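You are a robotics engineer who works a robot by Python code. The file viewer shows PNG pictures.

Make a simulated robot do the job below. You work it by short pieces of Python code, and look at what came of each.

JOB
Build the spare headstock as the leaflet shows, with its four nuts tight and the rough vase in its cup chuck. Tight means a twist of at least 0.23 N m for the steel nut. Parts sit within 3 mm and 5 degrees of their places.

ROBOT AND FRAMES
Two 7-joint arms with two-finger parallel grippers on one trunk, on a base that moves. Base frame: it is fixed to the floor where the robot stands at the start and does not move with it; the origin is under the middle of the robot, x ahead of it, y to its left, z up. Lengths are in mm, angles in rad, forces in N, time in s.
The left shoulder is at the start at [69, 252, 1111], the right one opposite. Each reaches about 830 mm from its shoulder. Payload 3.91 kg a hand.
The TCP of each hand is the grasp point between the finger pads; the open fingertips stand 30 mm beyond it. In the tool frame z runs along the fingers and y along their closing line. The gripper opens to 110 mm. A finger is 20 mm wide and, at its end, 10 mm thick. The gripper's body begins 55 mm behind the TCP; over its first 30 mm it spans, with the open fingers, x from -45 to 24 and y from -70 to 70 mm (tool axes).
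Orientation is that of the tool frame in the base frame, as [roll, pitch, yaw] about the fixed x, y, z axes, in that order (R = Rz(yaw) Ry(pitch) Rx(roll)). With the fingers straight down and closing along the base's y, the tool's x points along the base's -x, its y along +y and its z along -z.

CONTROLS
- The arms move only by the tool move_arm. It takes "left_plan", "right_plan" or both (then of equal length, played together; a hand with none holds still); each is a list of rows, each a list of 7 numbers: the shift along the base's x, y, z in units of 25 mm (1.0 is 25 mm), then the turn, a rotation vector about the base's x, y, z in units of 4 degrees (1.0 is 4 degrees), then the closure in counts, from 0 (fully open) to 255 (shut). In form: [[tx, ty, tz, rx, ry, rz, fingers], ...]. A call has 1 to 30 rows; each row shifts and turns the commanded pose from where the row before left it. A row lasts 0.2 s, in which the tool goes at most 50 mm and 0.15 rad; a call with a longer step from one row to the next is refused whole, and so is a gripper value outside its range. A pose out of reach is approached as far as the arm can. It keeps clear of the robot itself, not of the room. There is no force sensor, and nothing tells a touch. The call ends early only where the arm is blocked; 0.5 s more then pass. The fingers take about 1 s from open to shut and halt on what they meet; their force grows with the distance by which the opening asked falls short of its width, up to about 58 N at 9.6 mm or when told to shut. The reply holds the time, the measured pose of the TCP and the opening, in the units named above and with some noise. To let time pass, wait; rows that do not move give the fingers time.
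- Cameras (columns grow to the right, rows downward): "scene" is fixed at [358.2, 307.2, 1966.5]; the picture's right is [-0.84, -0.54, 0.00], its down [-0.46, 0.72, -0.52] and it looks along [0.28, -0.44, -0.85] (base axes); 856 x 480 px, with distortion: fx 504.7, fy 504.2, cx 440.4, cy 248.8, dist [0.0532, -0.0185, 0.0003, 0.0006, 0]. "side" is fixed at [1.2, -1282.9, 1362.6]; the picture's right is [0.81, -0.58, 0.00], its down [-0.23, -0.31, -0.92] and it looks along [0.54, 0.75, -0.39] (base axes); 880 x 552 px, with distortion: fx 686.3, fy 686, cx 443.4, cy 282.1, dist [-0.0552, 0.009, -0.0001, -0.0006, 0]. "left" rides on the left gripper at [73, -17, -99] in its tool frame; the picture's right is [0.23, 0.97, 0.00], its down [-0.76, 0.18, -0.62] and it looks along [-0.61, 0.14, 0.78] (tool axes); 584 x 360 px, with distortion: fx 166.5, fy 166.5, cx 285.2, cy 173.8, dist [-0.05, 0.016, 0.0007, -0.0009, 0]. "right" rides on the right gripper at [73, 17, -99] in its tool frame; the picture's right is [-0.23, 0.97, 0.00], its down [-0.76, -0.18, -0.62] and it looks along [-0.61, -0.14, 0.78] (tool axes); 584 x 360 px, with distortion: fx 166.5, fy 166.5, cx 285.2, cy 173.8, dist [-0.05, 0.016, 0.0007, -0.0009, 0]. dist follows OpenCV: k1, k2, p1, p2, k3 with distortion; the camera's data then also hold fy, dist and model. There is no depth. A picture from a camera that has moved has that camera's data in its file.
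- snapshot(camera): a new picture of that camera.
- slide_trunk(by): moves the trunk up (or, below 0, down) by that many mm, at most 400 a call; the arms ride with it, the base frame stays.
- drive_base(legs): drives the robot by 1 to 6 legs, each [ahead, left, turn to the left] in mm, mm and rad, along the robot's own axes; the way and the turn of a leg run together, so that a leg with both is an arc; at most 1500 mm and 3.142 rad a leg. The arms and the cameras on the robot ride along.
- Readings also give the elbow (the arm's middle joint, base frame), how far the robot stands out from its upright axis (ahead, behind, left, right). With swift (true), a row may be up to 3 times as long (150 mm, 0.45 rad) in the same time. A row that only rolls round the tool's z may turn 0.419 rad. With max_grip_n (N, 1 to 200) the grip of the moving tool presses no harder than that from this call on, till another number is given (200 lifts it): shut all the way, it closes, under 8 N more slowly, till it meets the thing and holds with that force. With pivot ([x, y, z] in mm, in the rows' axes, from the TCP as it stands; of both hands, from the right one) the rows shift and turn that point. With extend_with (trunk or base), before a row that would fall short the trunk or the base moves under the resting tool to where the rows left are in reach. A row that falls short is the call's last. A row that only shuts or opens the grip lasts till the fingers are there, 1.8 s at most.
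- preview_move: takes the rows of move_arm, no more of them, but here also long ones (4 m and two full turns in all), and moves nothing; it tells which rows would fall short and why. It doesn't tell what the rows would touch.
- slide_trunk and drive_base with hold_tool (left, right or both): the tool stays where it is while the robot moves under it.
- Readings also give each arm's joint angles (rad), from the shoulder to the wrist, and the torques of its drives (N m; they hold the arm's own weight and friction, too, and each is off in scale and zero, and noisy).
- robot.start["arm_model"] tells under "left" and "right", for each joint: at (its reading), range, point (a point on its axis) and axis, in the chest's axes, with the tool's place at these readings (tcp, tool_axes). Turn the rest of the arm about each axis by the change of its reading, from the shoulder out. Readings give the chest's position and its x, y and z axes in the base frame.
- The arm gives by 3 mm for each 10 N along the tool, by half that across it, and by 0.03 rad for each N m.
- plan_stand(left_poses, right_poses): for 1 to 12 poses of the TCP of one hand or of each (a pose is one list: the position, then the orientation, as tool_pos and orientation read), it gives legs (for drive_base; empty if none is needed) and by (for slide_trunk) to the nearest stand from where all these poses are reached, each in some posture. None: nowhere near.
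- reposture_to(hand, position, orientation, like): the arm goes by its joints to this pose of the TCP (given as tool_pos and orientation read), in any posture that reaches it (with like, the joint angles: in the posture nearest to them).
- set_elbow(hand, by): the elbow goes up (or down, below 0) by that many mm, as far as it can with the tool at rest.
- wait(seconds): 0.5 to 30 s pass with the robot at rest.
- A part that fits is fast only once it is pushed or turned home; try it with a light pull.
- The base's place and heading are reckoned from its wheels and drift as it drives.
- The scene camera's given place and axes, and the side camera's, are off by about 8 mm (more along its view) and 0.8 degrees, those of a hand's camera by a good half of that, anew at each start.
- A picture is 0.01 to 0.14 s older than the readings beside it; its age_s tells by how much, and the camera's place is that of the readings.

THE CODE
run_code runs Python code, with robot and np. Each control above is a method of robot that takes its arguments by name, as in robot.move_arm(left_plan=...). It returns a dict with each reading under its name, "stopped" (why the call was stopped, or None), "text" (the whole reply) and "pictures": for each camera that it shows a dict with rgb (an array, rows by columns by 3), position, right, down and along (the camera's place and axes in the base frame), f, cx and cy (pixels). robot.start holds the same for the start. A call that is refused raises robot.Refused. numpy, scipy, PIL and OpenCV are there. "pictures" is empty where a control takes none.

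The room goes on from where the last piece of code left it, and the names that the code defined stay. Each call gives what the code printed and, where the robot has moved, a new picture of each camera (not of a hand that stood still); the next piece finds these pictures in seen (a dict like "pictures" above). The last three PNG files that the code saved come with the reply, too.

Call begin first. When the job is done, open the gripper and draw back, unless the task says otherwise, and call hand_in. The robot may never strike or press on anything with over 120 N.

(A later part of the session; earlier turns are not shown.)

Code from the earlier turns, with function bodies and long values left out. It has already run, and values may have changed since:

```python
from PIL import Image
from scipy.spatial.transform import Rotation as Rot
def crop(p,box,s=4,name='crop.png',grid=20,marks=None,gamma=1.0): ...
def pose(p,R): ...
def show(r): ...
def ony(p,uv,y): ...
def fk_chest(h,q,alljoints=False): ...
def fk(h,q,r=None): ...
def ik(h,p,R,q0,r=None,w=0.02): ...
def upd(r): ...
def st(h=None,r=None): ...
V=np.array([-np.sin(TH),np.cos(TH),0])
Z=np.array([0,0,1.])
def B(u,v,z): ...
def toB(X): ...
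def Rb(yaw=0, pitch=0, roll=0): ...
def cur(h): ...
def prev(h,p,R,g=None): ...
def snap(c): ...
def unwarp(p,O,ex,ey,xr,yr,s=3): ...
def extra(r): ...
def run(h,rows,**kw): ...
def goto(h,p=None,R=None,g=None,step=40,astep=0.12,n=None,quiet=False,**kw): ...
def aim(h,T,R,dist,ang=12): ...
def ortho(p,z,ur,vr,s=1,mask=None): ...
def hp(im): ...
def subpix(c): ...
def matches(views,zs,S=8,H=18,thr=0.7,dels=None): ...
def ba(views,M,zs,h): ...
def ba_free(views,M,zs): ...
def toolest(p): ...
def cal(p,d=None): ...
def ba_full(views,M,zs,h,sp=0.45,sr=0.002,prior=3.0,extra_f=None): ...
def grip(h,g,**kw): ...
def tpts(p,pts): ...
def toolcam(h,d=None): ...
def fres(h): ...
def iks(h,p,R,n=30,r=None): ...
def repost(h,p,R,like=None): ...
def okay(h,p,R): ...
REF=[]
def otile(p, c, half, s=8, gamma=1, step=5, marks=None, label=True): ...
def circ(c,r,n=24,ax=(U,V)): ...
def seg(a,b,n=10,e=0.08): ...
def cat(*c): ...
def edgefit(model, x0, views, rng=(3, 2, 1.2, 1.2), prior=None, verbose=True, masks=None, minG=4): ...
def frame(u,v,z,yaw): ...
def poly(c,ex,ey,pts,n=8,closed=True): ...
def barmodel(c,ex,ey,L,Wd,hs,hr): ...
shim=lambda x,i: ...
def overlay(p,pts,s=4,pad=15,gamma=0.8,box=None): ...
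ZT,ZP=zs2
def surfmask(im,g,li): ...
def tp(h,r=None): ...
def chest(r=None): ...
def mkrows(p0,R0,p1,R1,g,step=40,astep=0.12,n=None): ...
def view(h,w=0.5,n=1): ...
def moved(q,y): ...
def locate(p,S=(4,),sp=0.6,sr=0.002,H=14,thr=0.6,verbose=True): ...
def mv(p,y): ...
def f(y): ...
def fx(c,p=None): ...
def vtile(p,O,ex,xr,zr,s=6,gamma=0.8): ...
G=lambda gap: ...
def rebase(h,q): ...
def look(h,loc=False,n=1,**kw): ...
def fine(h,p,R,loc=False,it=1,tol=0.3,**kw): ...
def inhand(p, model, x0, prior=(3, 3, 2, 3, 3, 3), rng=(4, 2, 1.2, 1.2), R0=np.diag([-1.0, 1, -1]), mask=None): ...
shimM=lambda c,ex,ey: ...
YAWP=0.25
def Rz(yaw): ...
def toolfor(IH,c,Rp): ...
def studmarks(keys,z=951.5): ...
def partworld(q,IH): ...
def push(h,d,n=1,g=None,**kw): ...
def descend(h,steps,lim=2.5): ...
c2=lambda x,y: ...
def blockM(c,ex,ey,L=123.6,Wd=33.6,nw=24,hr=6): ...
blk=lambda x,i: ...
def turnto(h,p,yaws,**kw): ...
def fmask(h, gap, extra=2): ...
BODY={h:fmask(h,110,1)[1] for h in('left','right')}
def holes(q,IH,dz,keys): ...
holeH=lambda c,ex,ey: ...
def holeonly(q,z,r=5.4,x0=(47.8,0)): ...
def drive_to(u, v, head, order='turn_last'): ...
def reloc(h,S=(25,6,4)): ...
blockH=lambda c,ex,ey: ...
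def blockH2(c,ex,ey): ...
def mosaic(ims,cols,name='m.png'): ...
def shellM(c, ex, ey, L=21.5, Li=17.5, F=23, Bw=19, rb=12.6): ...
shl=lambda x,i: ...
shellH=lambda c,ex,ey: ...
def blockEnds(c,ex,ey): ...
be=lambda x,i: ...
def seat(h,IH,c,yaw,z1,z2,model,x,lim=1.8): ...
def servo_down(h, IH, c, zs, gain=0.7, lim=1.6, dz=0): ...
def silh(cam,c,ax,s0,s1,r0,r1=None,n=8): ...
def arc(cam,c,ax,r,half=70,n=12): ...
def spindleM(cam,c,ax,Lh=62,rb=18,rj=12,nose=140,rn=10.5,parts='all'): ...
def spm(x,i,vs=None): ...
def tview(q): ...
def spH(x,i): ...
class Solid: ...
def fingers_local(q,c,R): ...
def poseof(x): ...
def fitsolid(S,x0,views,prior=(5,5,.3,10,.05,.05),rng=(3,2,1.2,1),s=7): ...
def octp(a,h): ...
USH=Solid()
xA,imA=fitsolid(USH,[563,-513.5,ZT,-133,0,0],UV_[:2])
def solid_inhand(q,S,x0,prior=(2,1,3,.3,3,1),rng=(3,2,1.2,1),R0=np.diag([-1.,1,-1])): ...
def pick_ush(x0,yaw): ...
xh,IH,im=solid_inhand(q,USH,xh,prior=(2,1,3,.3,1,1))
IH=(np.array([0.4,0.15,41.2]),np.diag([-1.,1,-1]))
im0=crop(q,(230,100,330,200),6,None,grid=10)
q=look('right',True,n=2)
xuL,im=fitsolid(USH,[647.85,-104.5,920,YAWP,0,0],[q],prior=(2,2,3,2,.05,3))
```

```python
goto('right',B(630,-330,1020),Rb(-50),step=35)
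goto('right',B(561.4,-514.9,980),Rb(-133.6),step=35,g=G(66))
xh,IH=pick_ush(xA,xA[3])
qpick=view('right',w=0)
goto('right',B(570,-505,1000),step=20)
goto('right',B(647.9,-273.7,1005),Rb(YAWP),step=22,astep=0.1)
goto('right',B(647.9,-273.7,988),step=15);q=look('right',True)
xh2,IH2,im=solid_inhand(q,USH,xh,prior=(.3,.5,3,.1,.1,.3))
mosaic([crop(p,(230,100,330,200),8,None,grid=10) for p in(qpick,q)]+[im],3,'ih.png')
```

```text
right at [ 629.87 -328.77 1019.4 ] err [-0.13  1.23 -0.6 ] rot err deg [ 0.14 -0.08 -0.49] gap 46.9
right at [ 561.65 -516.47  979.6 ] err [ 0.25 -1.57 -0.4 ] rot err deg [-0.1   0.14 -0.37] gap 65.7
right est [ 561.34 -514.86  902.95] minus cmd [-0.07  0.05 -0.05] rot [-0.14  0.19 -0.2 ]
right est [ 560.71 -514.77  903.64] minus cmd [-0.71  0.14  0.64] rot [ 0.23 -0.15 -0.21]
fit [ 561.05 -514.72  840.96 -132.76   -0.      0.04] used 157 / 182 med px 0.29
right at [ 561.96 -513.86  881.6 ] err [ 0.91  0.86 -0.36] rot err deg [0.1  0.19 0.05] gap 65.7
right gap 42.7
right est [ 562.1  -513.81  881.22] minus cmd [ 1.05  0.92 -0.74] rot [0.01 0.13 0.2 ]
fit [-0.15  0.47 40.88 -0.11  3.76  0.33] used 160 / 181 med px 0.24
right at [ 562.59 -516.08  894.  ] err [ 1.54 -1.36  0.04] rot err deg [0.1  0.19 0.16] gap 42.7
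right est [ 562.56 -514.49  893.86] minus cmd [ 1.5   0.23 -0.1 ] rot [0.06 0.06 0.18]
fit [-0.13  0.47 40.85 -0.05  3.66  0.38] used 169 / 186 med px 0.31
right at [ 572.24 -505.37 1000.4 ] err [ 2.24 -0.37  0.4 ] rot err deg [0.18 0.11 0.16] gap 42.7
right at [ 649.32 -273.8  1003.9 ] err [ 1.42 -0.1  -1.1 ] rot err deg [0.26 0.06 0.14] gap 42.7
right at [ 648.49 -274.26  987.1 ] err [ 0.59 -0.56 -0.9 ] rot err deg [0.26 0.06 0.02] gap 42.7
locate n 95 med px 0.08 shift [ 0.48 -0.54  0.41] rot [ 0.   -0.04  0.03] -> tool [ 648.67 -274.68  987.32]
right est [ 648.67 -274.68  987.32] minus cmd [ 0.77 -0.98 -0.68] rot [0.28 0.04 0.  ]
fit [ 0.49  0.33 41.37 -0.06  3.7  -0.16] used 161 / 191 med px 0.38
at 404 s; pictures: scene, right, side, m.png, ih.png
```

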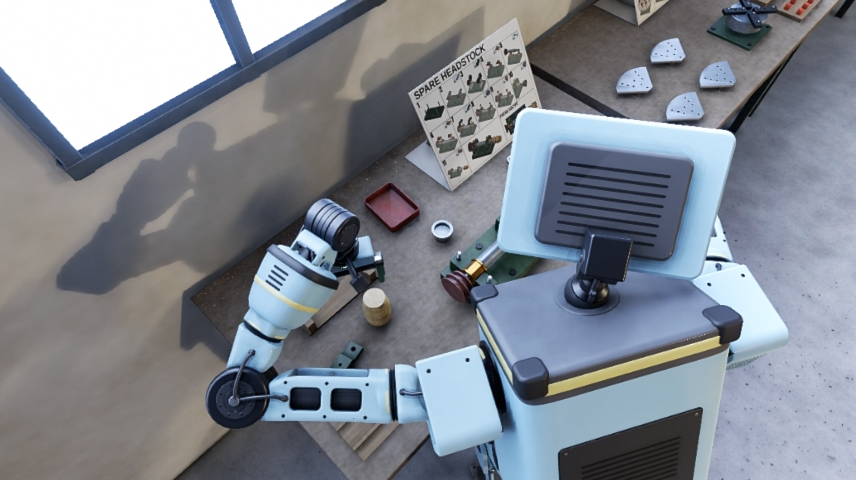

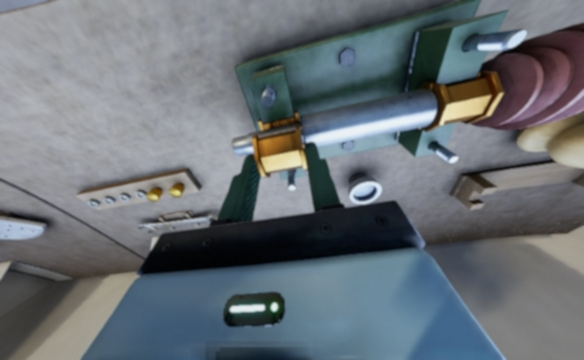

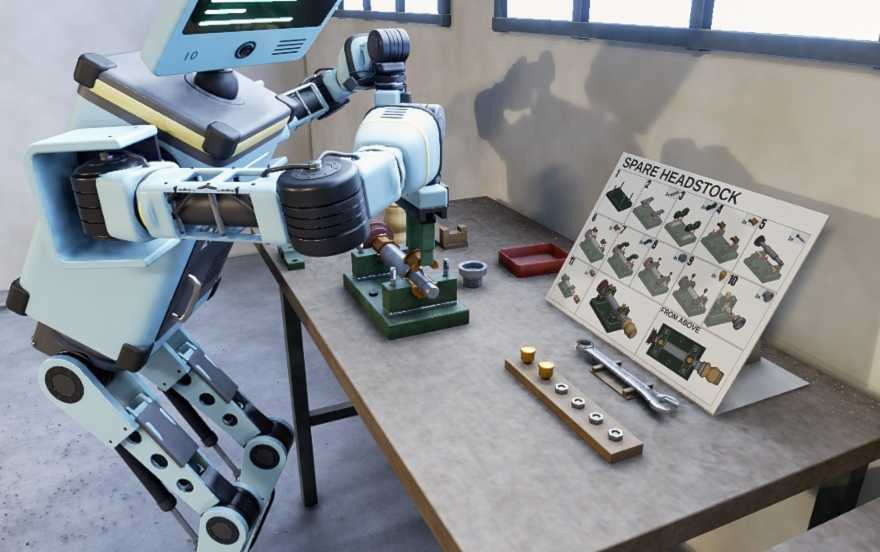

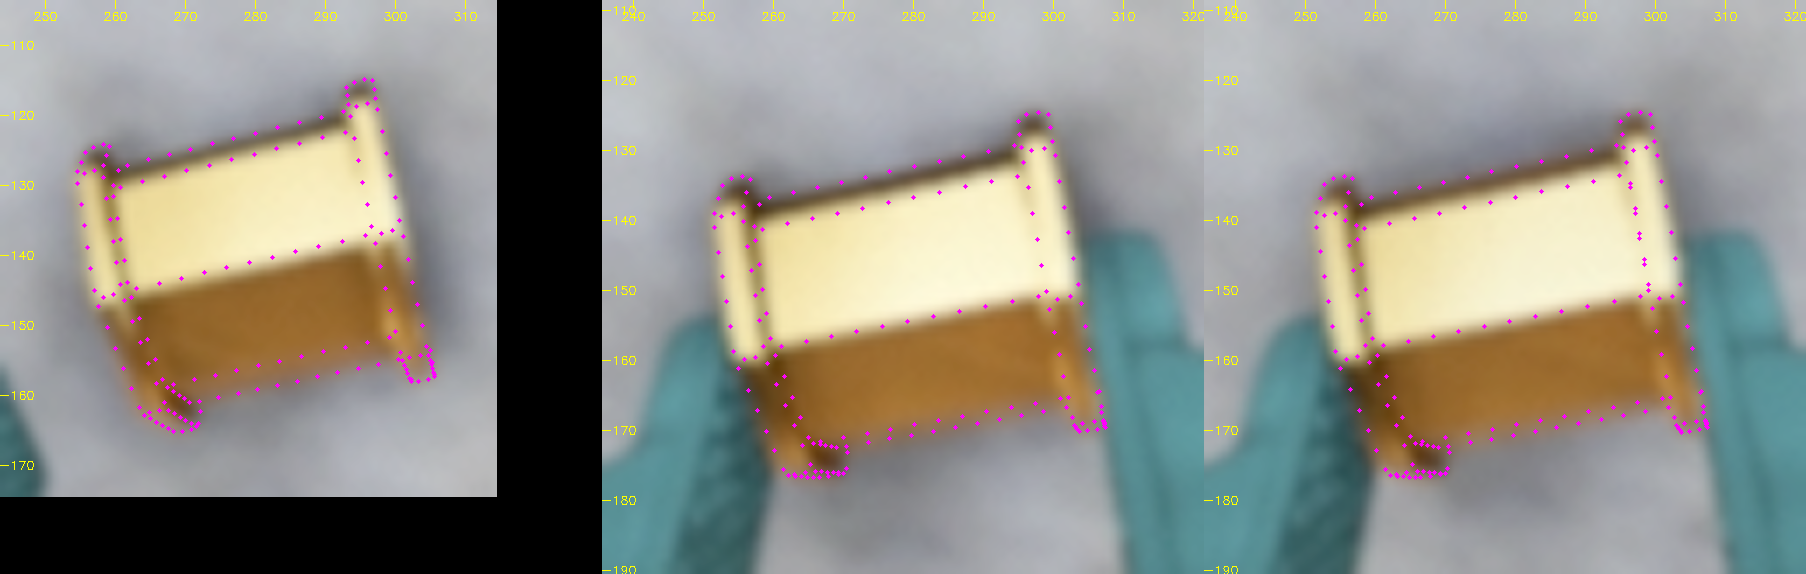

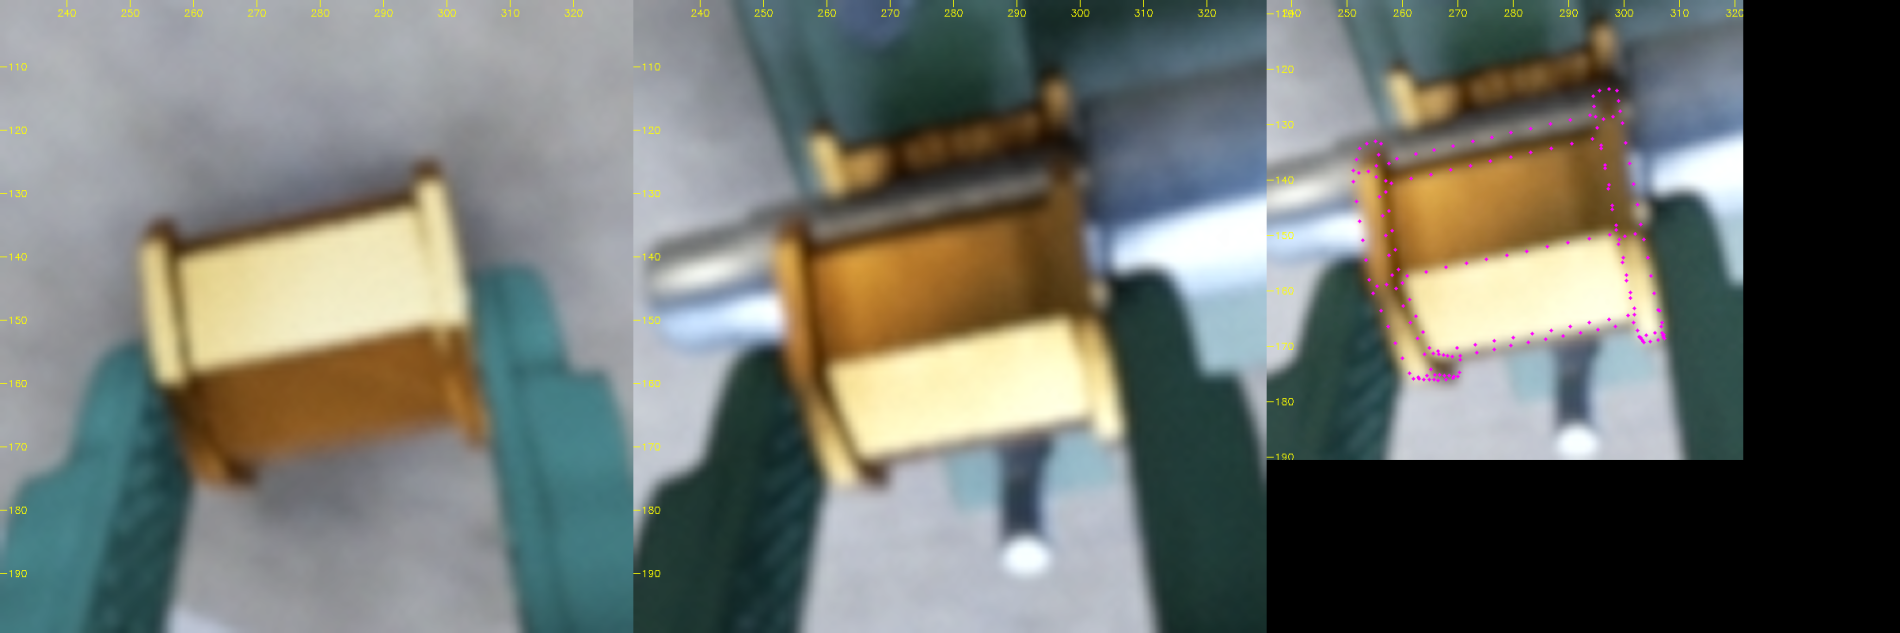

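```python
IH=(np.array([0.3,0.3,41.2]),np.diag([-1.,1,-1]))
rebase('right',q);goto('right',cur('right')[0]-Z*4+B(-.5,.5,0),Rb(YAWP),quiet=True)
ok,q=servo_down('right',IH,np.array([647.9,-273.8]),[937,933.5,930.5,928,926.8],lim=1.5)
if toB(partworld(q,IH)[0])[2]<929:
    grip('right',G(47));goto('right',cur('right')[0]+Z*60,step=15)
    goto('right',B(520,-480,1080),Rb(-60),g=0)
    goto('left',B(680,-105,1030),Rb(0));goto('left',B(670,-105,1000),Rb(0));qa=look('left',True,n=2)
    goto('left',B(670,-274,1000),Rb(0));qb=look('left',True,n=2)
    xuL,im=fitsolid(USH,[647.85,-104.5,920,YAWP,0,0],[qa],prior=(2,2,3,2,.05,3));xuR,im2=fitsolid(USH,[647.85,-273.8,920,YAWP,0,0],[qb],prior=(2,2,3,2,.05,3))
    mosaic([otile(qa,(648,-105,920),(50,40),10),otile(qb,(648,-274,920),(50,40),10)],2);mosaic(im+im2+[crop(snap('side'),(360,215,470,315),5,None)],3,'ih.png')
```

```text
part [ 648.11 -273.67  942.18] err [0.21 0.13] lag 0.1
part [ 648.48 -273.75  936.73] err [0.58 0.05] lag -0.2
part [ 648.42 -273.78  933.51] err [0.52 0.02] lag -0.2
part [ 647.3  -273.65  930.41] err [-0.6   0.15] lag -0.3
part [ 647.87 -274.    927.84] err [-0.03 -0.2 ] lag -0.5
part [ 647.83 -274.05  927.33] err [-0.07 -0.25] lag 0.1
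right gap 46.8
right at [ 648.73 -273.4  1028.  ] err [ 0.91  0.93 -0.46] rot err deg [-0.32 -0.12 -0.04] gap 46.8
right at [ 520.43 -481.23 1079.6 ] err [ 0.43 -1.23 -0.4 ] rot err deg [ 0.15 -0.15  0.05] gap 109.8
left at [ 679.03 -104.52 1028.5 ] err [-0.97  0.48 -1.5 ] rot err deg [ 0.26 -0.29  0.27] gap 110.0
left at [ 668.35 -106.17  999.5 ] err [-1.65 -1.17 -0.5 ] rot err deg [-0.02 -0.46  0.21] gap 110.0
locate n 75 med px 0.06 shift [ 0.7   0.87 -0.15] rot [ 0.01 -0.08  0.01] -> tool [ 669.14 -105.07  999.21]
left est [ 669.14 -105.07  999.21] minus cmd [-0.86 -0.07 -0.79] rot [ 0.01 -0.48  0.22]
left at [ 670.72 -275.99 1000.3 ] err [ 0.72 -1.99  0.3 ] rot err deg [ 0.21 -0.34  0.27] gap 110.0
locate n 78 med px 0.09 shift [-0.38  0.76 -0.41] rot [-0.06 -0.08 -0.05] -> tool [ 670.55 -274.55  999.38]
left est [ 670.55 -274.55  999.38] minus cmd [ 0.55 -0.55 -0.62] rot [-0.08 -0.37  0.19]
fit [ 646.33 -104.08  921.46    0.17    0.01    2.26] used 187 / 202 med px 0.23
fit [ 646.93 -274.15  920.54   -0.55    0.      2.69] used 192 / 202 med px 0.24
at 420 s; pictures: scene, right, left, side, m.png, ih.png
```

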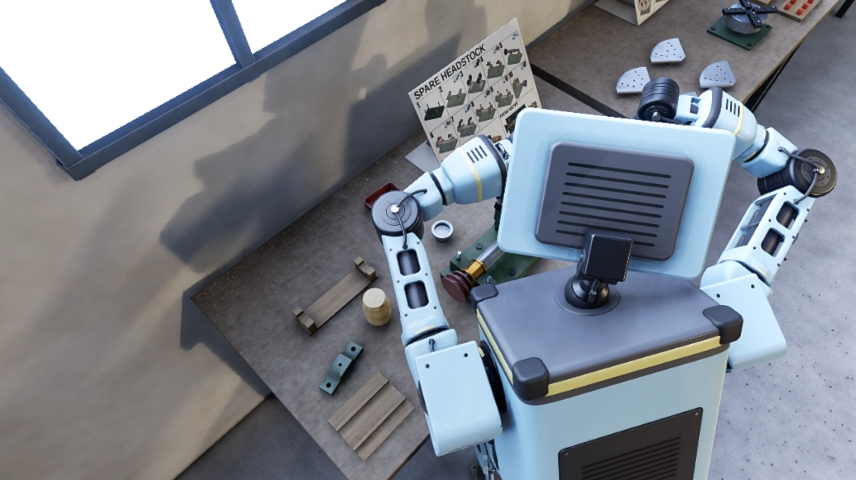

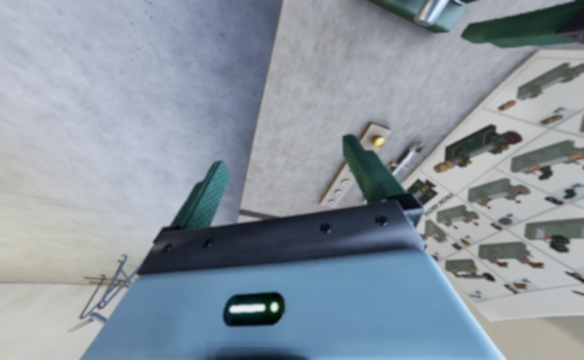

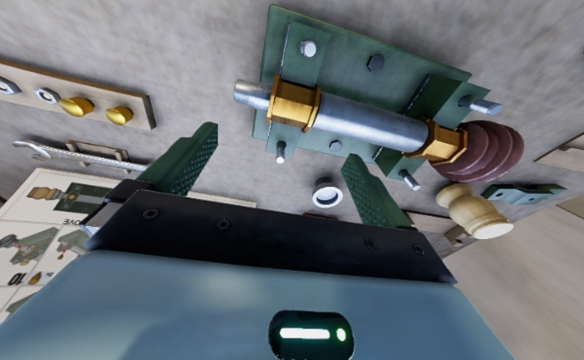

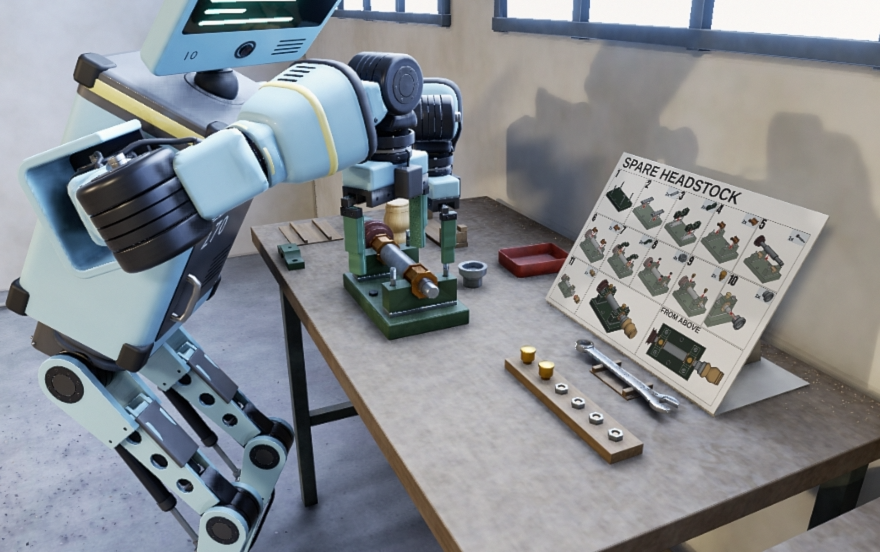

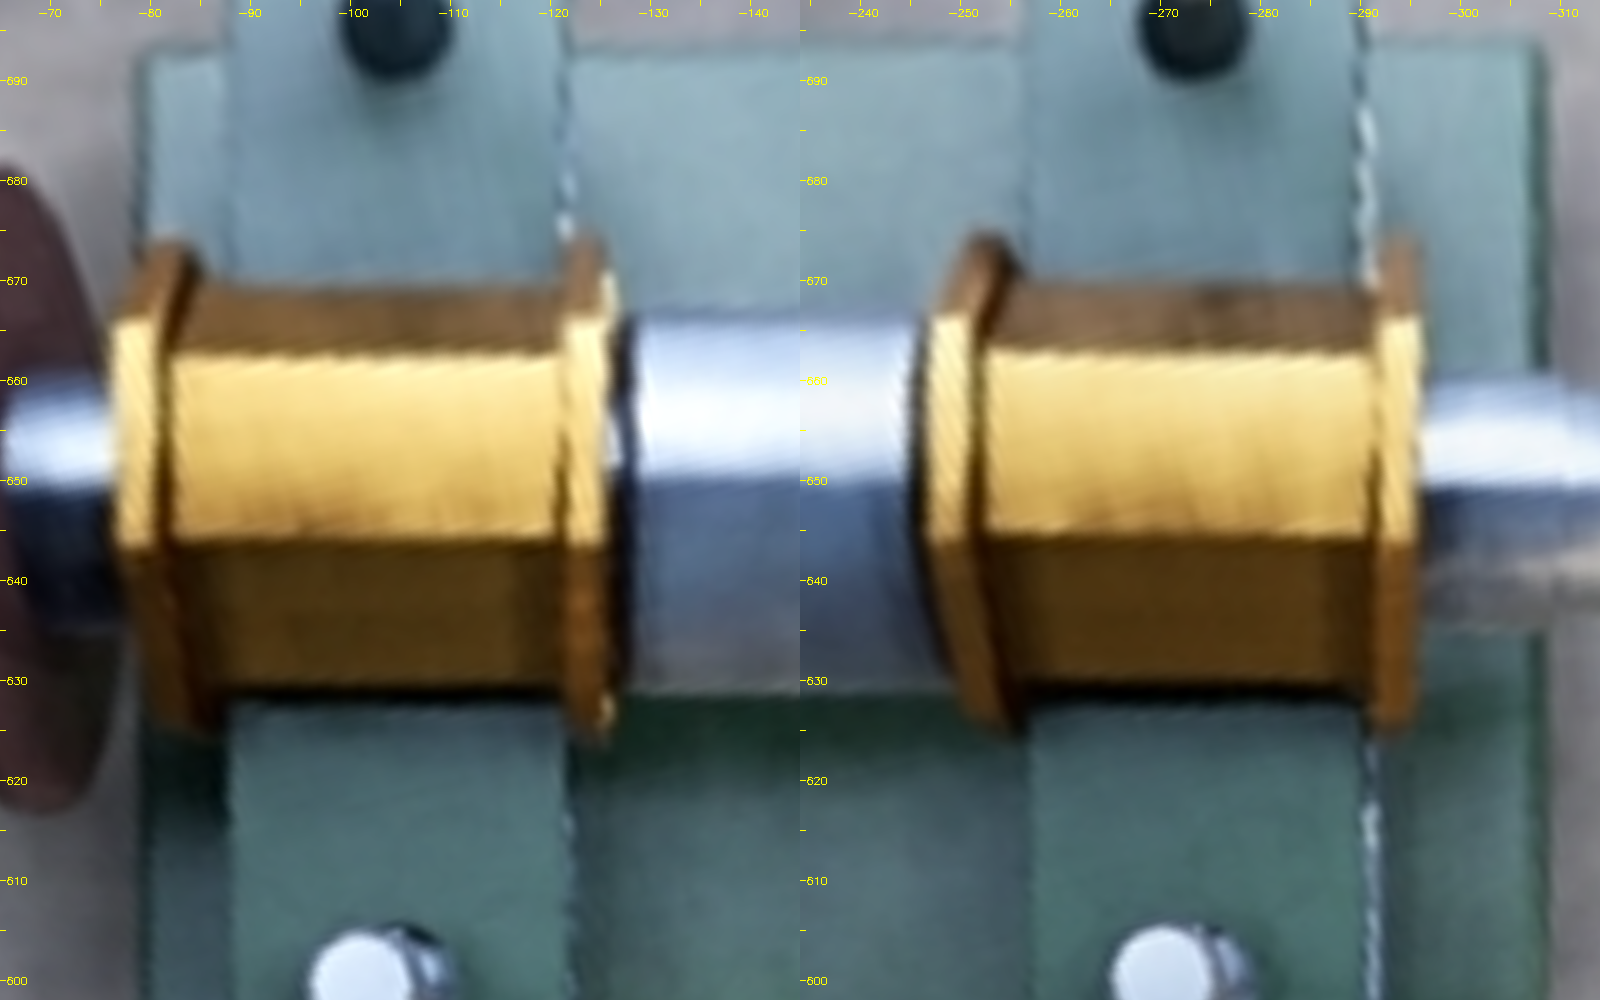

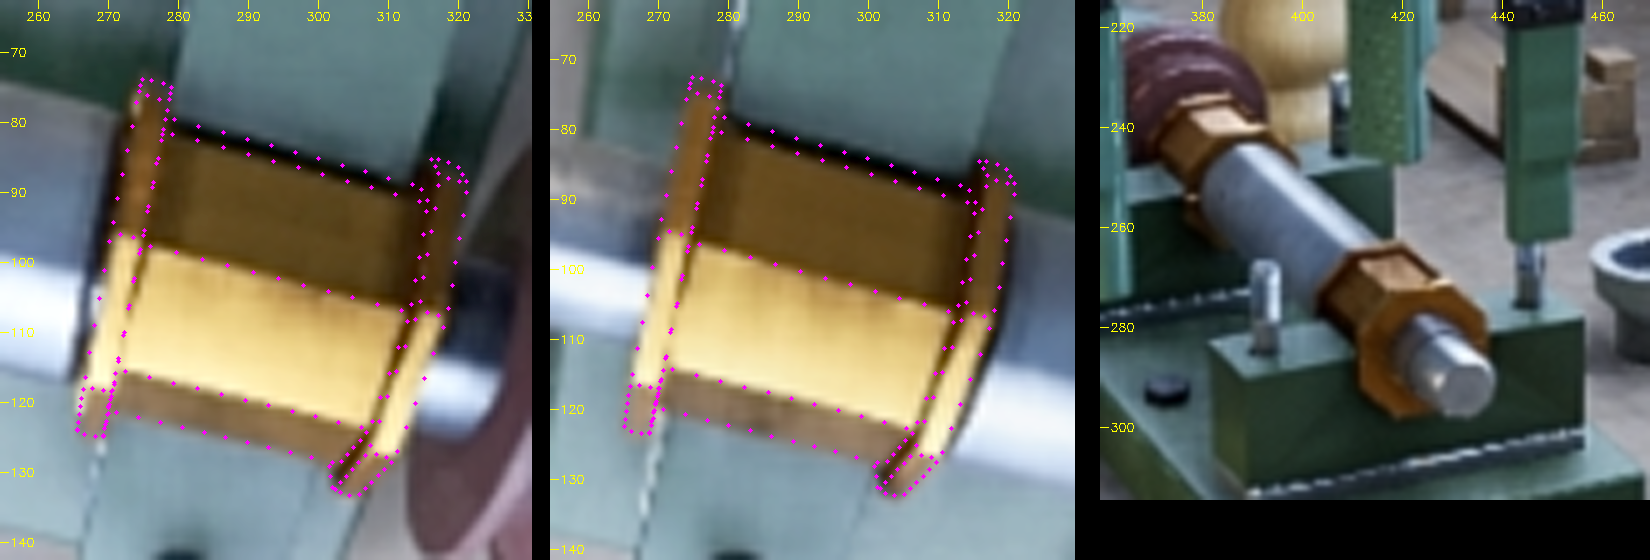

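```python
goto('left',B(700,-60,1090),Rb(-30))
goto('right',B(400,-490,1100),Rb(-70))
r=drive_to(235,-190,0,order='turn_first');st()
goto('left',B(660,-150,1050),Rb(0));q=reloc('left');rebase('left',q)
goto('left',B(680,200,1030),Rb(-30));CV=[]
for p,R in [(B(715,235,970),Rb(-75)),(B(720,270,940),Rb(-75)),(B(540,150,980),Rb(-90)),(B(515,124,940),Rb(-90))]:
    if okay('left',p,R): goto('left',p,R);CV.append(view('left',n=2))
mosaic([otile(p,(720,259,856),(45,75),5,gamma=.7) for p in CV[:2]]+[otile(p,(514,124,856),(45,75),5,gamma=.7) for p in CV[2:]]+[vtile(p,B(531,0,0),V,(50,200),(835,890),5) for p in (qa,)]+[vtile(p,B(497,0,0),V,(50,200),(835,890),5) for p in (REF[0],)],2)
```

```text
left at [ 699.7  -59.6 1090.8] err [-0.3  0.4  0.8] rot err deg [ 0.27 -0.29 -0.04] gap 110.0
right at [ 400.12 -489.44 1098.2 ] err [ 0.12  0.56 -1.8 ] rot err deg [-0.12 -0.01  0.54] gap 109.8
[[0.0, 0.0, 0.52165592985917], [-38.268011550991986, -185.0074344641868, 0.0]]
[]
left pos [619.1, -143.5, 1090.5] ori [3.138, 0.001, 2.954] gap 110.0 
   q [2.391, 0.719, -1.4, 2.059, 1.969, -1.789, 1.403] tau [14.59, 0.07, 7.82, -2.58, 0.15, 0.2, -0.02] elb [597.9, 153.7, 1204.2]
right pos [478.3, -647.6, 1097.0] ori [-3.139, 0.001, 2.26] gap 109.8 
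   q [2.426, 1.333, -1.36, 2.171, -1.162, 1.972, -1.517] tau [9.7, -4.19, 5.1, -1.39, -0.06, 0.17, -0.01] elb [254.8, -818.1, 1159.4]
   t 427.2 base [198.9, -225.2, -0.184] chest [247.8, -236.4, 1124.3] [0.8622, -0.1635, -0.4796] [-379.0, 135.0]
left at [ 660.25 -149.79 1050.4 ] err [0.25 0.21 0.4 ] rot err deg [0.32 0.06 0.16] gap 110.0
locate n 79 med px 0.07 shift [-1.99 -5.36  0.24] rot [-0.17 -0.02 -0.44] -> tool [ 657.98 -155.57 1050.8 ]
OFF yaw -0.5298800691344123 [0.04 4.11 0.  ]
left at [ 681.14  198.69 1029.9 ] err [ 1.14 -1.31 -0.1 ] rot err deg [-0.29  0.37 -0.19] gap 110.0
left at [716.08 234.13 969.1 ] err [ 1.08 -0.87 -0.9 ] rot err deg [ 0.01  0.39 -0.05] gap 110.0
left at [721.89 268.76 939.5 ] err [ 1.89 -1.24 -0.5 ] rot err deg [-0.01  0.27  0.01] gap 110.0
left at [539.1  149.56 978.6 ] err [-0.9  -0.44 -1.4 ] rot err deg [ 0.17  0.09 -0.  ] gap 110.0
not reachable: left hand would fall short: row 1 (row 1: joint 4 at its end (1 is at the shoulder); short by 52.0 mm and 0.0 rad; the last pose is in reach with the trunk moved by 100.0 mm; with extend_with the robot looks for a place from which the rows are in reach)
at 438 s; pictures: scene, right, left, side, m.png
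```

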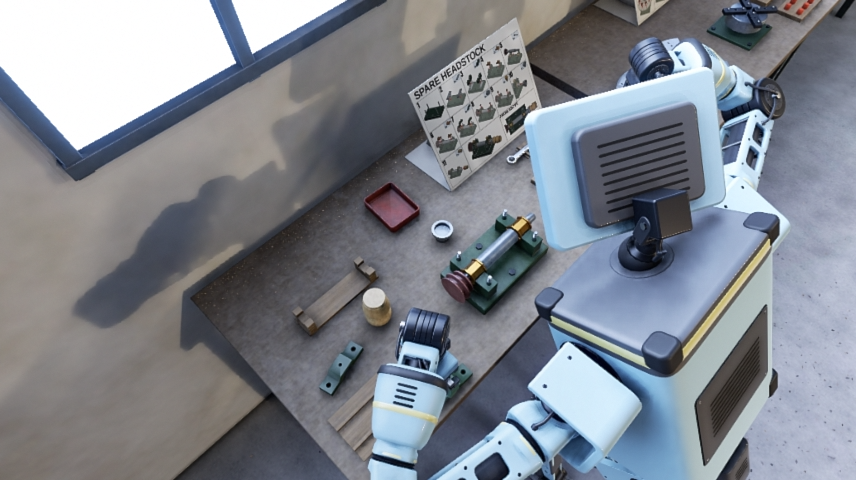

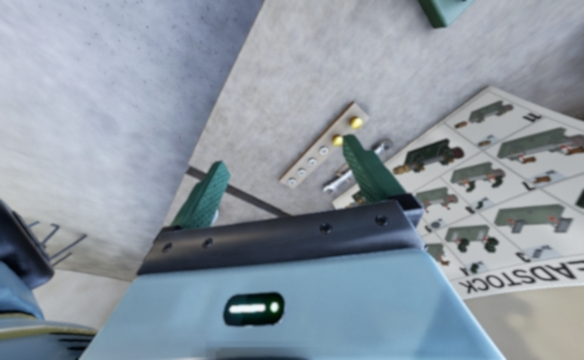

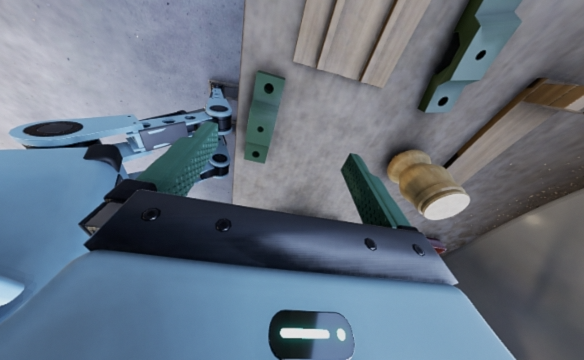

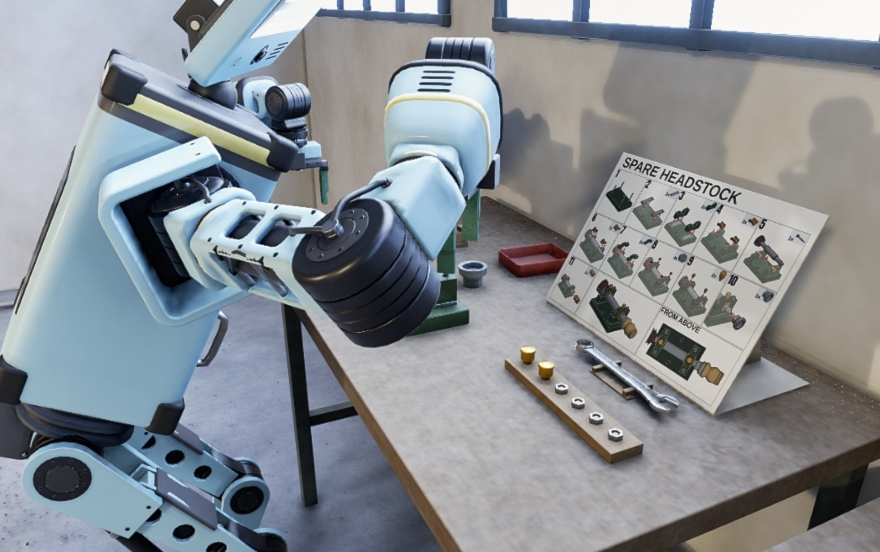

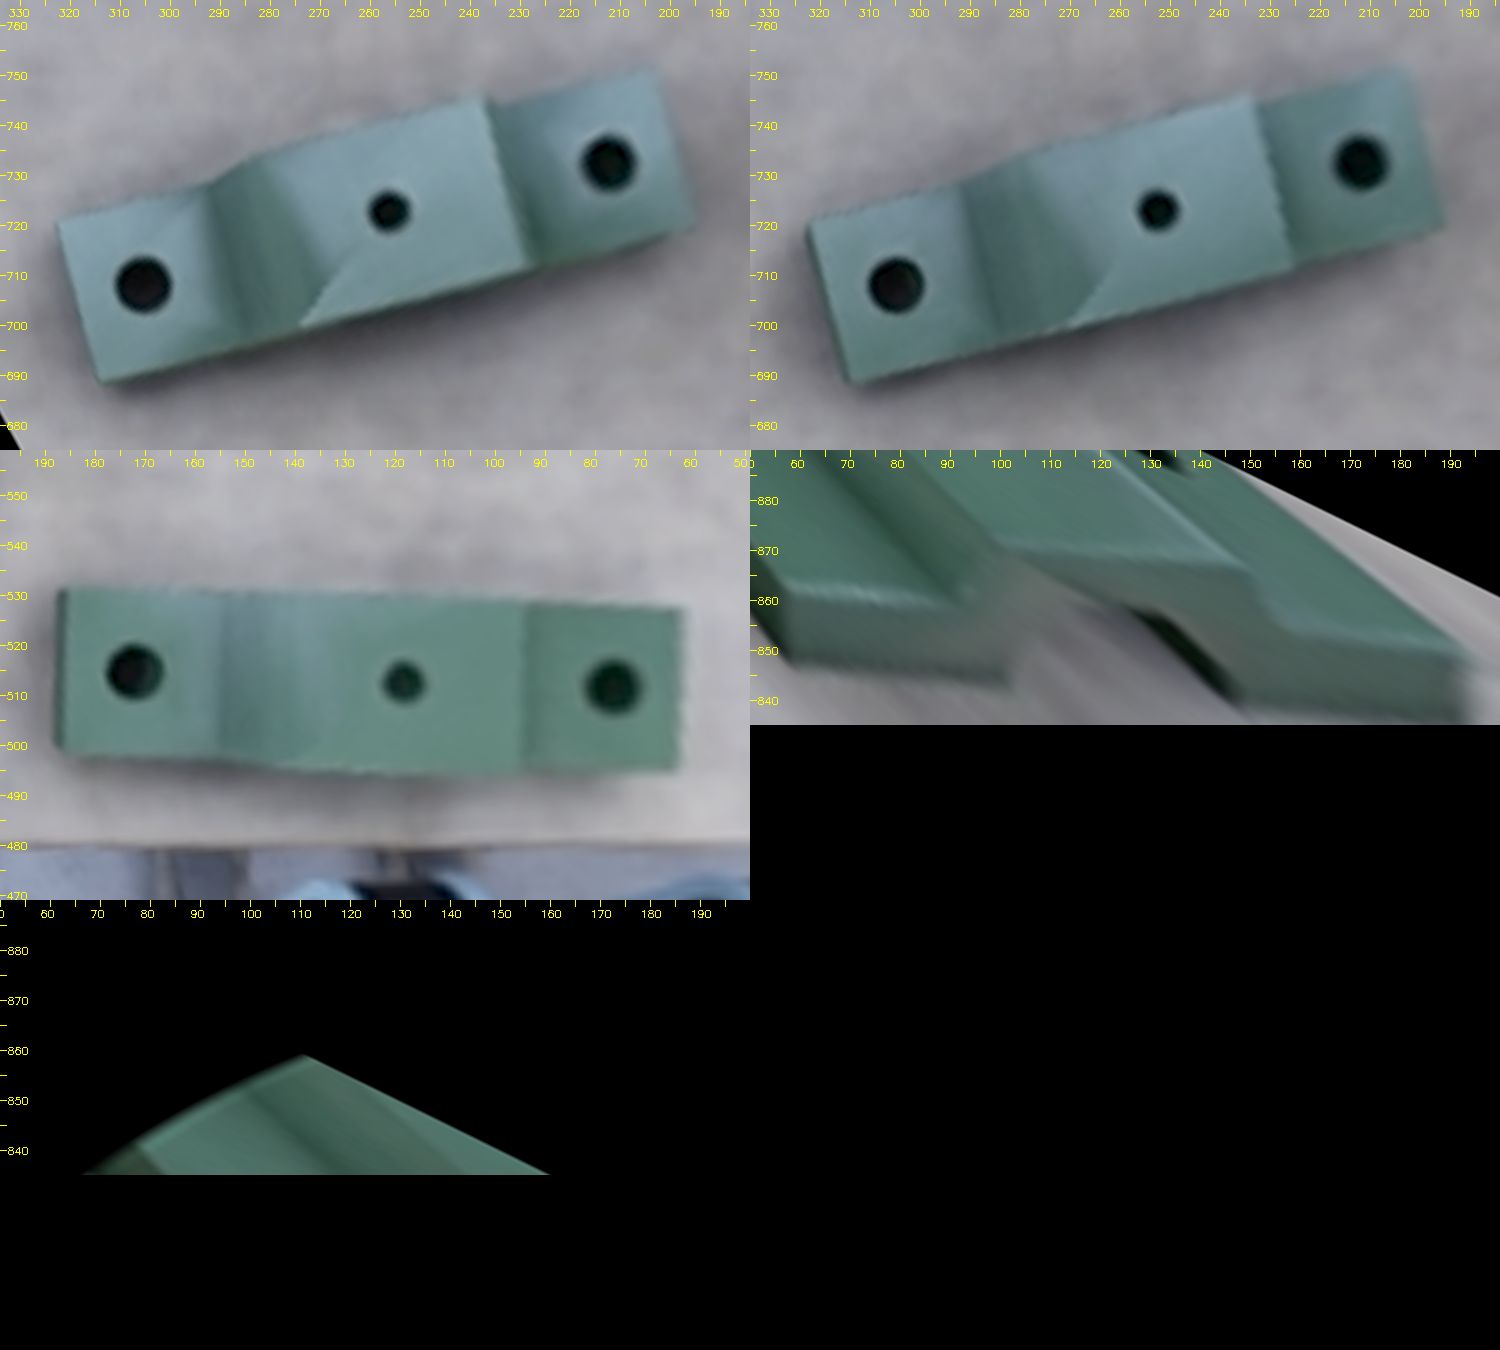

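```python
def capHoles(c,ex,ey,hf=15,ht=29,r=5.7,ro=4.1,edges=True):
    ez=np.cross(ex,ey);o=[circ(c+ex*s*47.9+ez*hf,r,20,(ex,ey)) for s in(-1,1)]+[circ(c+ez*ht,ro,20,(ex,ey))]
    if edges:
        for s in(-1,1):
            o+=[seg(c+ex*s*32+ey*t*16.7+ez*hf,c+ex*s*61+ey*t*16.7+ez*hf,5) for t in(-1,1)]+[seg(c+ex*s*61.6-ey*16.7+ez*hf,c+ex*s*61.6+ey*16.7+ez*hf,5)]
    return cat(*o)
capm=lambda x,i:capHoles(*frame(*x[:4]),*x[4:8])
xc1=edgefit(capm,[720.2,258.8,ZT,-75.4,15,29,5.7,4.1],CV[:2],prior=[3,3,.1,2,2,2,.3,.3],rng=(3,2,1.2,1))
xc2=edgefit(capm,[513,124.2,ZT,88.2,*xc1[4:]],[CV[2]],prior=[3,3,.1,2,.2,.2,.3,.3],rng=(3,2,1.2,1))
capH=lambda c,ex,ey:capHoles(c,ex,ey,*xc1[4:])
def pick_cap(x0,yaw):
    goto('left',B(x0[0],x0[1],960),Rb(yaw),g=G(58),quiet=True)
    q=fine('left',B(x0[0],x0[1],915),Rb(yaw))
    x=edgefit(capm,[x0[0],x0[1],ZT,yaw,*xc1[4:]],[q],prior=[3,3,1,2,.1,.1,.1,.1],rng=(3,2,1.2,1),masks=[fmask('left',58)[0]]);rebase('left',q)
    goto('left',B(x[0],x[1],x[2]+46),Rb(x[3]),step=12)
    grip('left',255,max_grip_n=40);q1=look('left');xh,IH,im1=inhand(q1,capH,[0,0,46,0,0,0],prior=(2,1,2,.3,1,1),rng=(3,2,1.2,1),mask=BODY['left'])
    goto('left',cur('left')[0]+Z*14,step=6);q=look('left');xh,IH,im2=inhand(q,capH,xh,prior=(2,1,2,.3,1,1),rng=(2,1.2,1),mask=BODY['left'])
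    mosaic([im1,im2],2);return xh,IH
goto('left',B(640,220,1000),Rb(-75))
xh,IH=pick_cap(xc1,xc1[3])
```

```text
fit [720.09 258.78 840.74 -75.26  16.12  29.07   5.6    3.81] used 179 / 180 med px 0.13
fit [513.11 124.52 840.68  88.1   15.99  28.94   5.54   3.74] used 88 / 90 med px 0.12
left at [640.63 219.27 998.7 ] err [ 0.63 -0.73 -1.3 ] rot err deg [ 0.16  0.08 -0.22] gap 110.0
left est [720.17 259.21 915.15] minus cmd [0.08 0.42 0.15] rot [ 0.14  0.23 -0.39]
left est [720.21 258.78 914.61] minus cmd [ 0.13  0.   -0.39] rot [0.06 0.18 0.15]
fit [719.15 258.46 840.46 -75.26  16.15  29.04   5.68   3.88] used 90 / 90 med px 0.12
left at [719.12 257.88 885.3 ] err [-0.04 -0.58 -1.16] rot err deg [-0.28 -0.29  0.15] gap 57.4
left gap 33.8
left est [719.47 258.12 885.68] minus cmd [ 0.31 -0.33 -0.77] rot [-0.22 -0.35  0.13]
fit [ 0.83 -0.24 46.03  0.15  0.37  0.09] used 89 / 90 med px 0.11
left at [719.77 258.2  899.8 ] err [ 0.62 -0.25 -0.66] rot err deg [ 0.07 -0.25  0.09] gap 33.8
left est [719.7  258.2  899.85] minus cmd [ 0.55 -0.26 -0.61] rot [ 0.05 -0.26  0.09]
fit [ 1.06 -0.24 45.64  0.18  0.69  0.12] used 89 / 90 med px 0.12
at 447 s; pictures: scene, left, side, m.png
```

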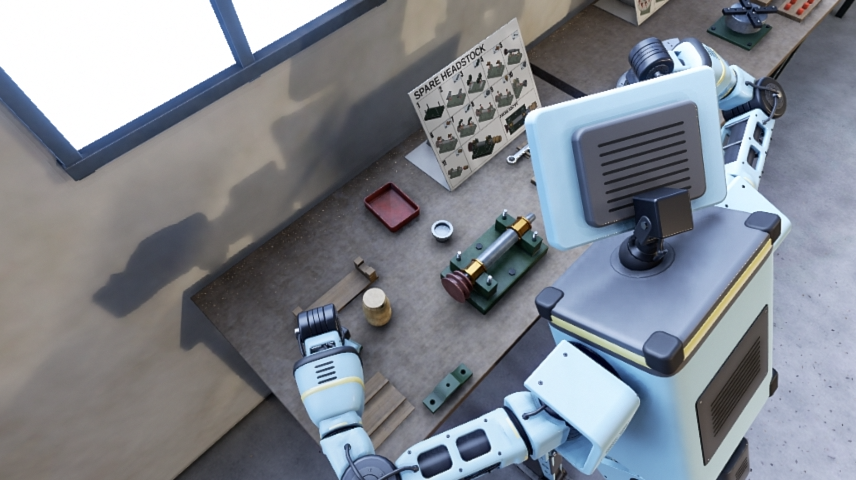

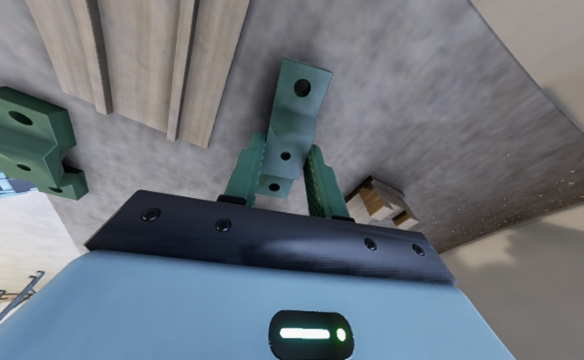

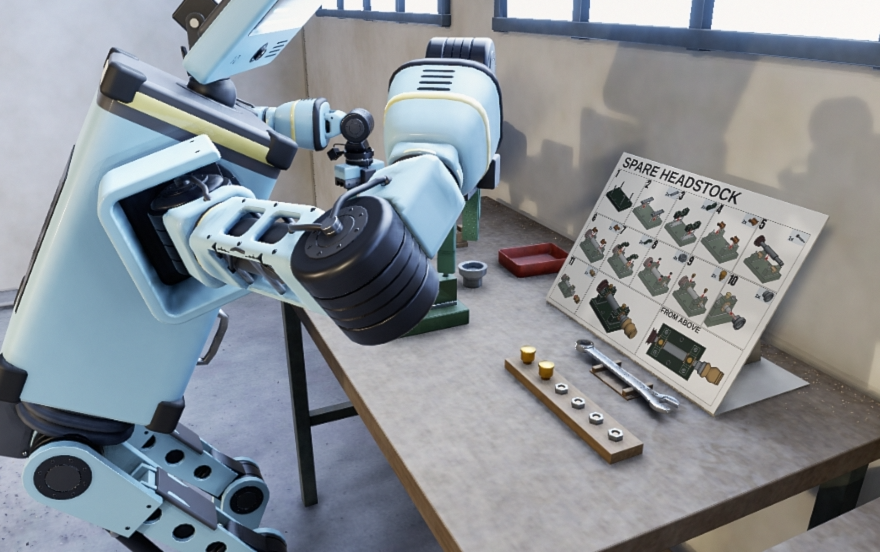

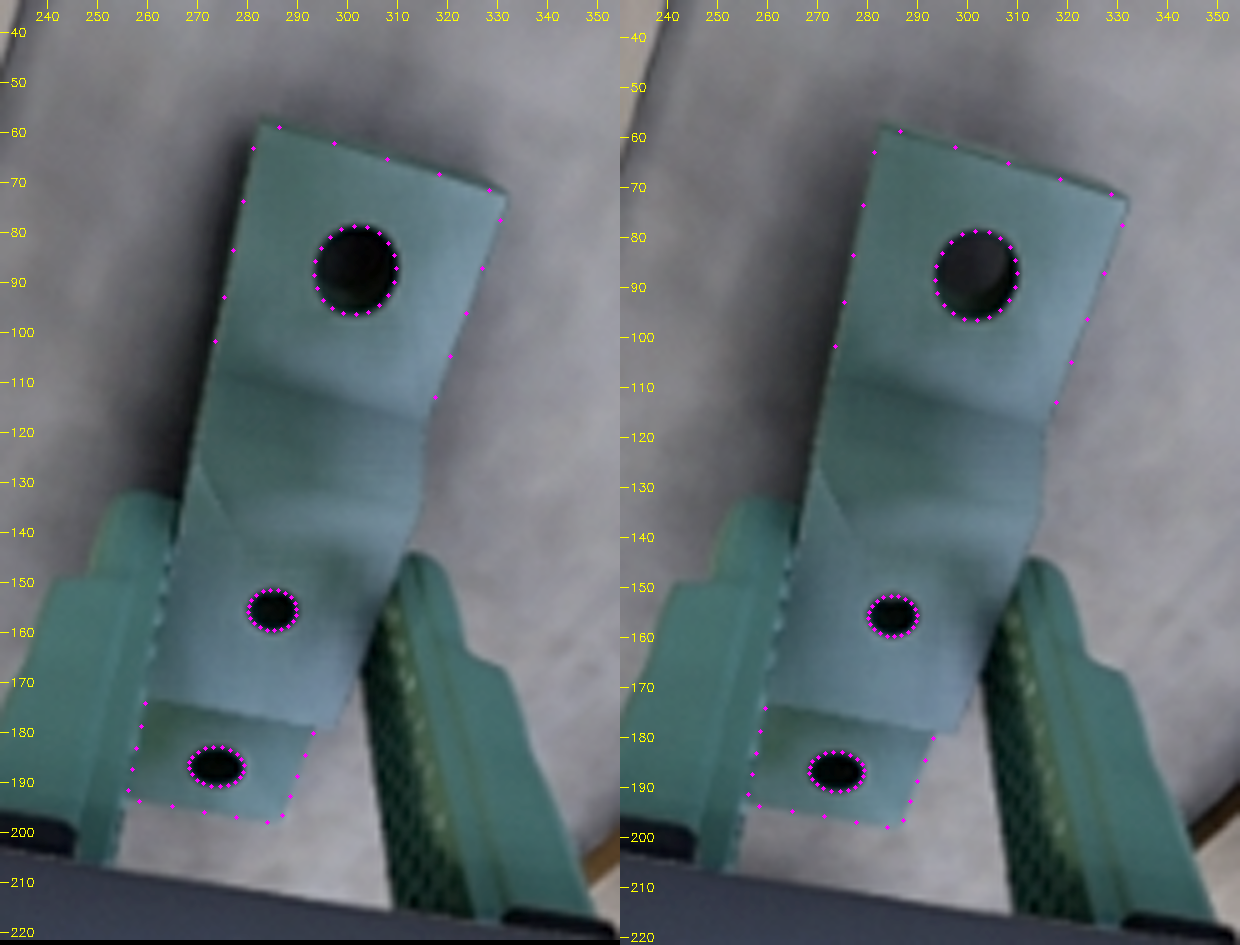

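```python
def place_cap(c,keys,xh):
    goto('left',B(c[0],c[1],1030),Rb(YAWP),step=22,astep=0.1)
    goto('left',B(c[0]+xh[0],c[1],1008),step=12);q=look('left',True)
    xh,IH,im=inhand(q,lambda c,ex,ey:capHoles(c,ex,ey,*xc1[4:],edges=False),xh,prior=(2,1,3,.3,1,1),rng=(3,2,1.2,1),mask=BODY['left'])
    rebase('left',q);p,R=toolfor((IH[0],Rot.from_euler('z',xh[5],degrees=True).as_matrix()@np.diag([-1.,1,-1])),B(*c,958),Rz(YAWP));goto('left',p,R,quiet=True)
    ok,q=servo_down('left',IH,c,[955,953,950,946,940],lim=1.6);holes(q,IH,0,keys)
    xh,IH,im2=inhand(q,lambda c,ex,ey:capHoles(c,ex,ey,*xc1[4:],edges=False),xh,prior=(2,1,3,.3,1,1),rng=(2,1.2,1),mask=BODY['left'])
    mosaic([im,im2],2);return ok,q,xh,IH
goto('left',B(715,255,1030),step=18)
cR=np.array([647.95,-274.15])
ok,q,xh,IH=place_cap(cR,('NR','FR'),xh)
```

```text
left at [ 714.93  254.67 1029.4 ] err [-0.07 -0.33 -0.6 ] rot err deg [-0.04 -0.28  0.09] gap 33.8
left at [ 648.45 -274.83 1028.6 ] err [ 0.5  -0.68 -1.4 ] rot err deg [ 0.32 -0.11 -0.13] gap 33.8
left at [ 647.68 -273.45 1008.1 ] err [-1.33  0.7   0.1 ] rot err deg [ 0.32 -0.23 -0.24] gap 33.8
locate n 75 med px 0.09 shift [ 0.84  0.2  -0.31] rot [-0.1  -0.14 -0.08] -> tool [ 648.7  -273.11 1007.12]
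left est [ 648.7  -273.11 1007.12] minus cmd [-0.31  1.04 -0.88] rot [ 0.2  -0.28 -0.25]
fit [ 1.02 -0.22 49.44  0.17  0.45  0.09] used 58 / 60 med px 0.13
part [ 647.94 -274.86  958.19] err [-0.01 -0.71] lag 0.2
part [ 648.79 -273.88  954.75] err [0.84 0.27] lag -0.1
part [ 647.24 -274.01  953.28] err [-0.71  0.14] lag 0.2
part [ 647.4  -273.97  949.79] err [-0.55  0.18] lag 0.0
part [ 648.43 -274.71  946.17] err [ 0.48 -0.56] lag 0.2
part [ 648.18 -273.98  940.02] err [0.23 0.17] lag 0.2
NR hole bottom [ 600.39 -274.32  940.45] minus stud [  0.13   0.36 -10.59]
FR hole bottom [ 695.98 -273.63  939.59] minus stud [  0.34   0.21 -12.56]
part tilt [ 0.52  0.27 57.3 ]
fit [ 0.57 -0.15 50.23  0.19  0.34  0.23] used 59 / 60 med px 0.11
at 462 s; pictures: scene, left, side, m.png
```

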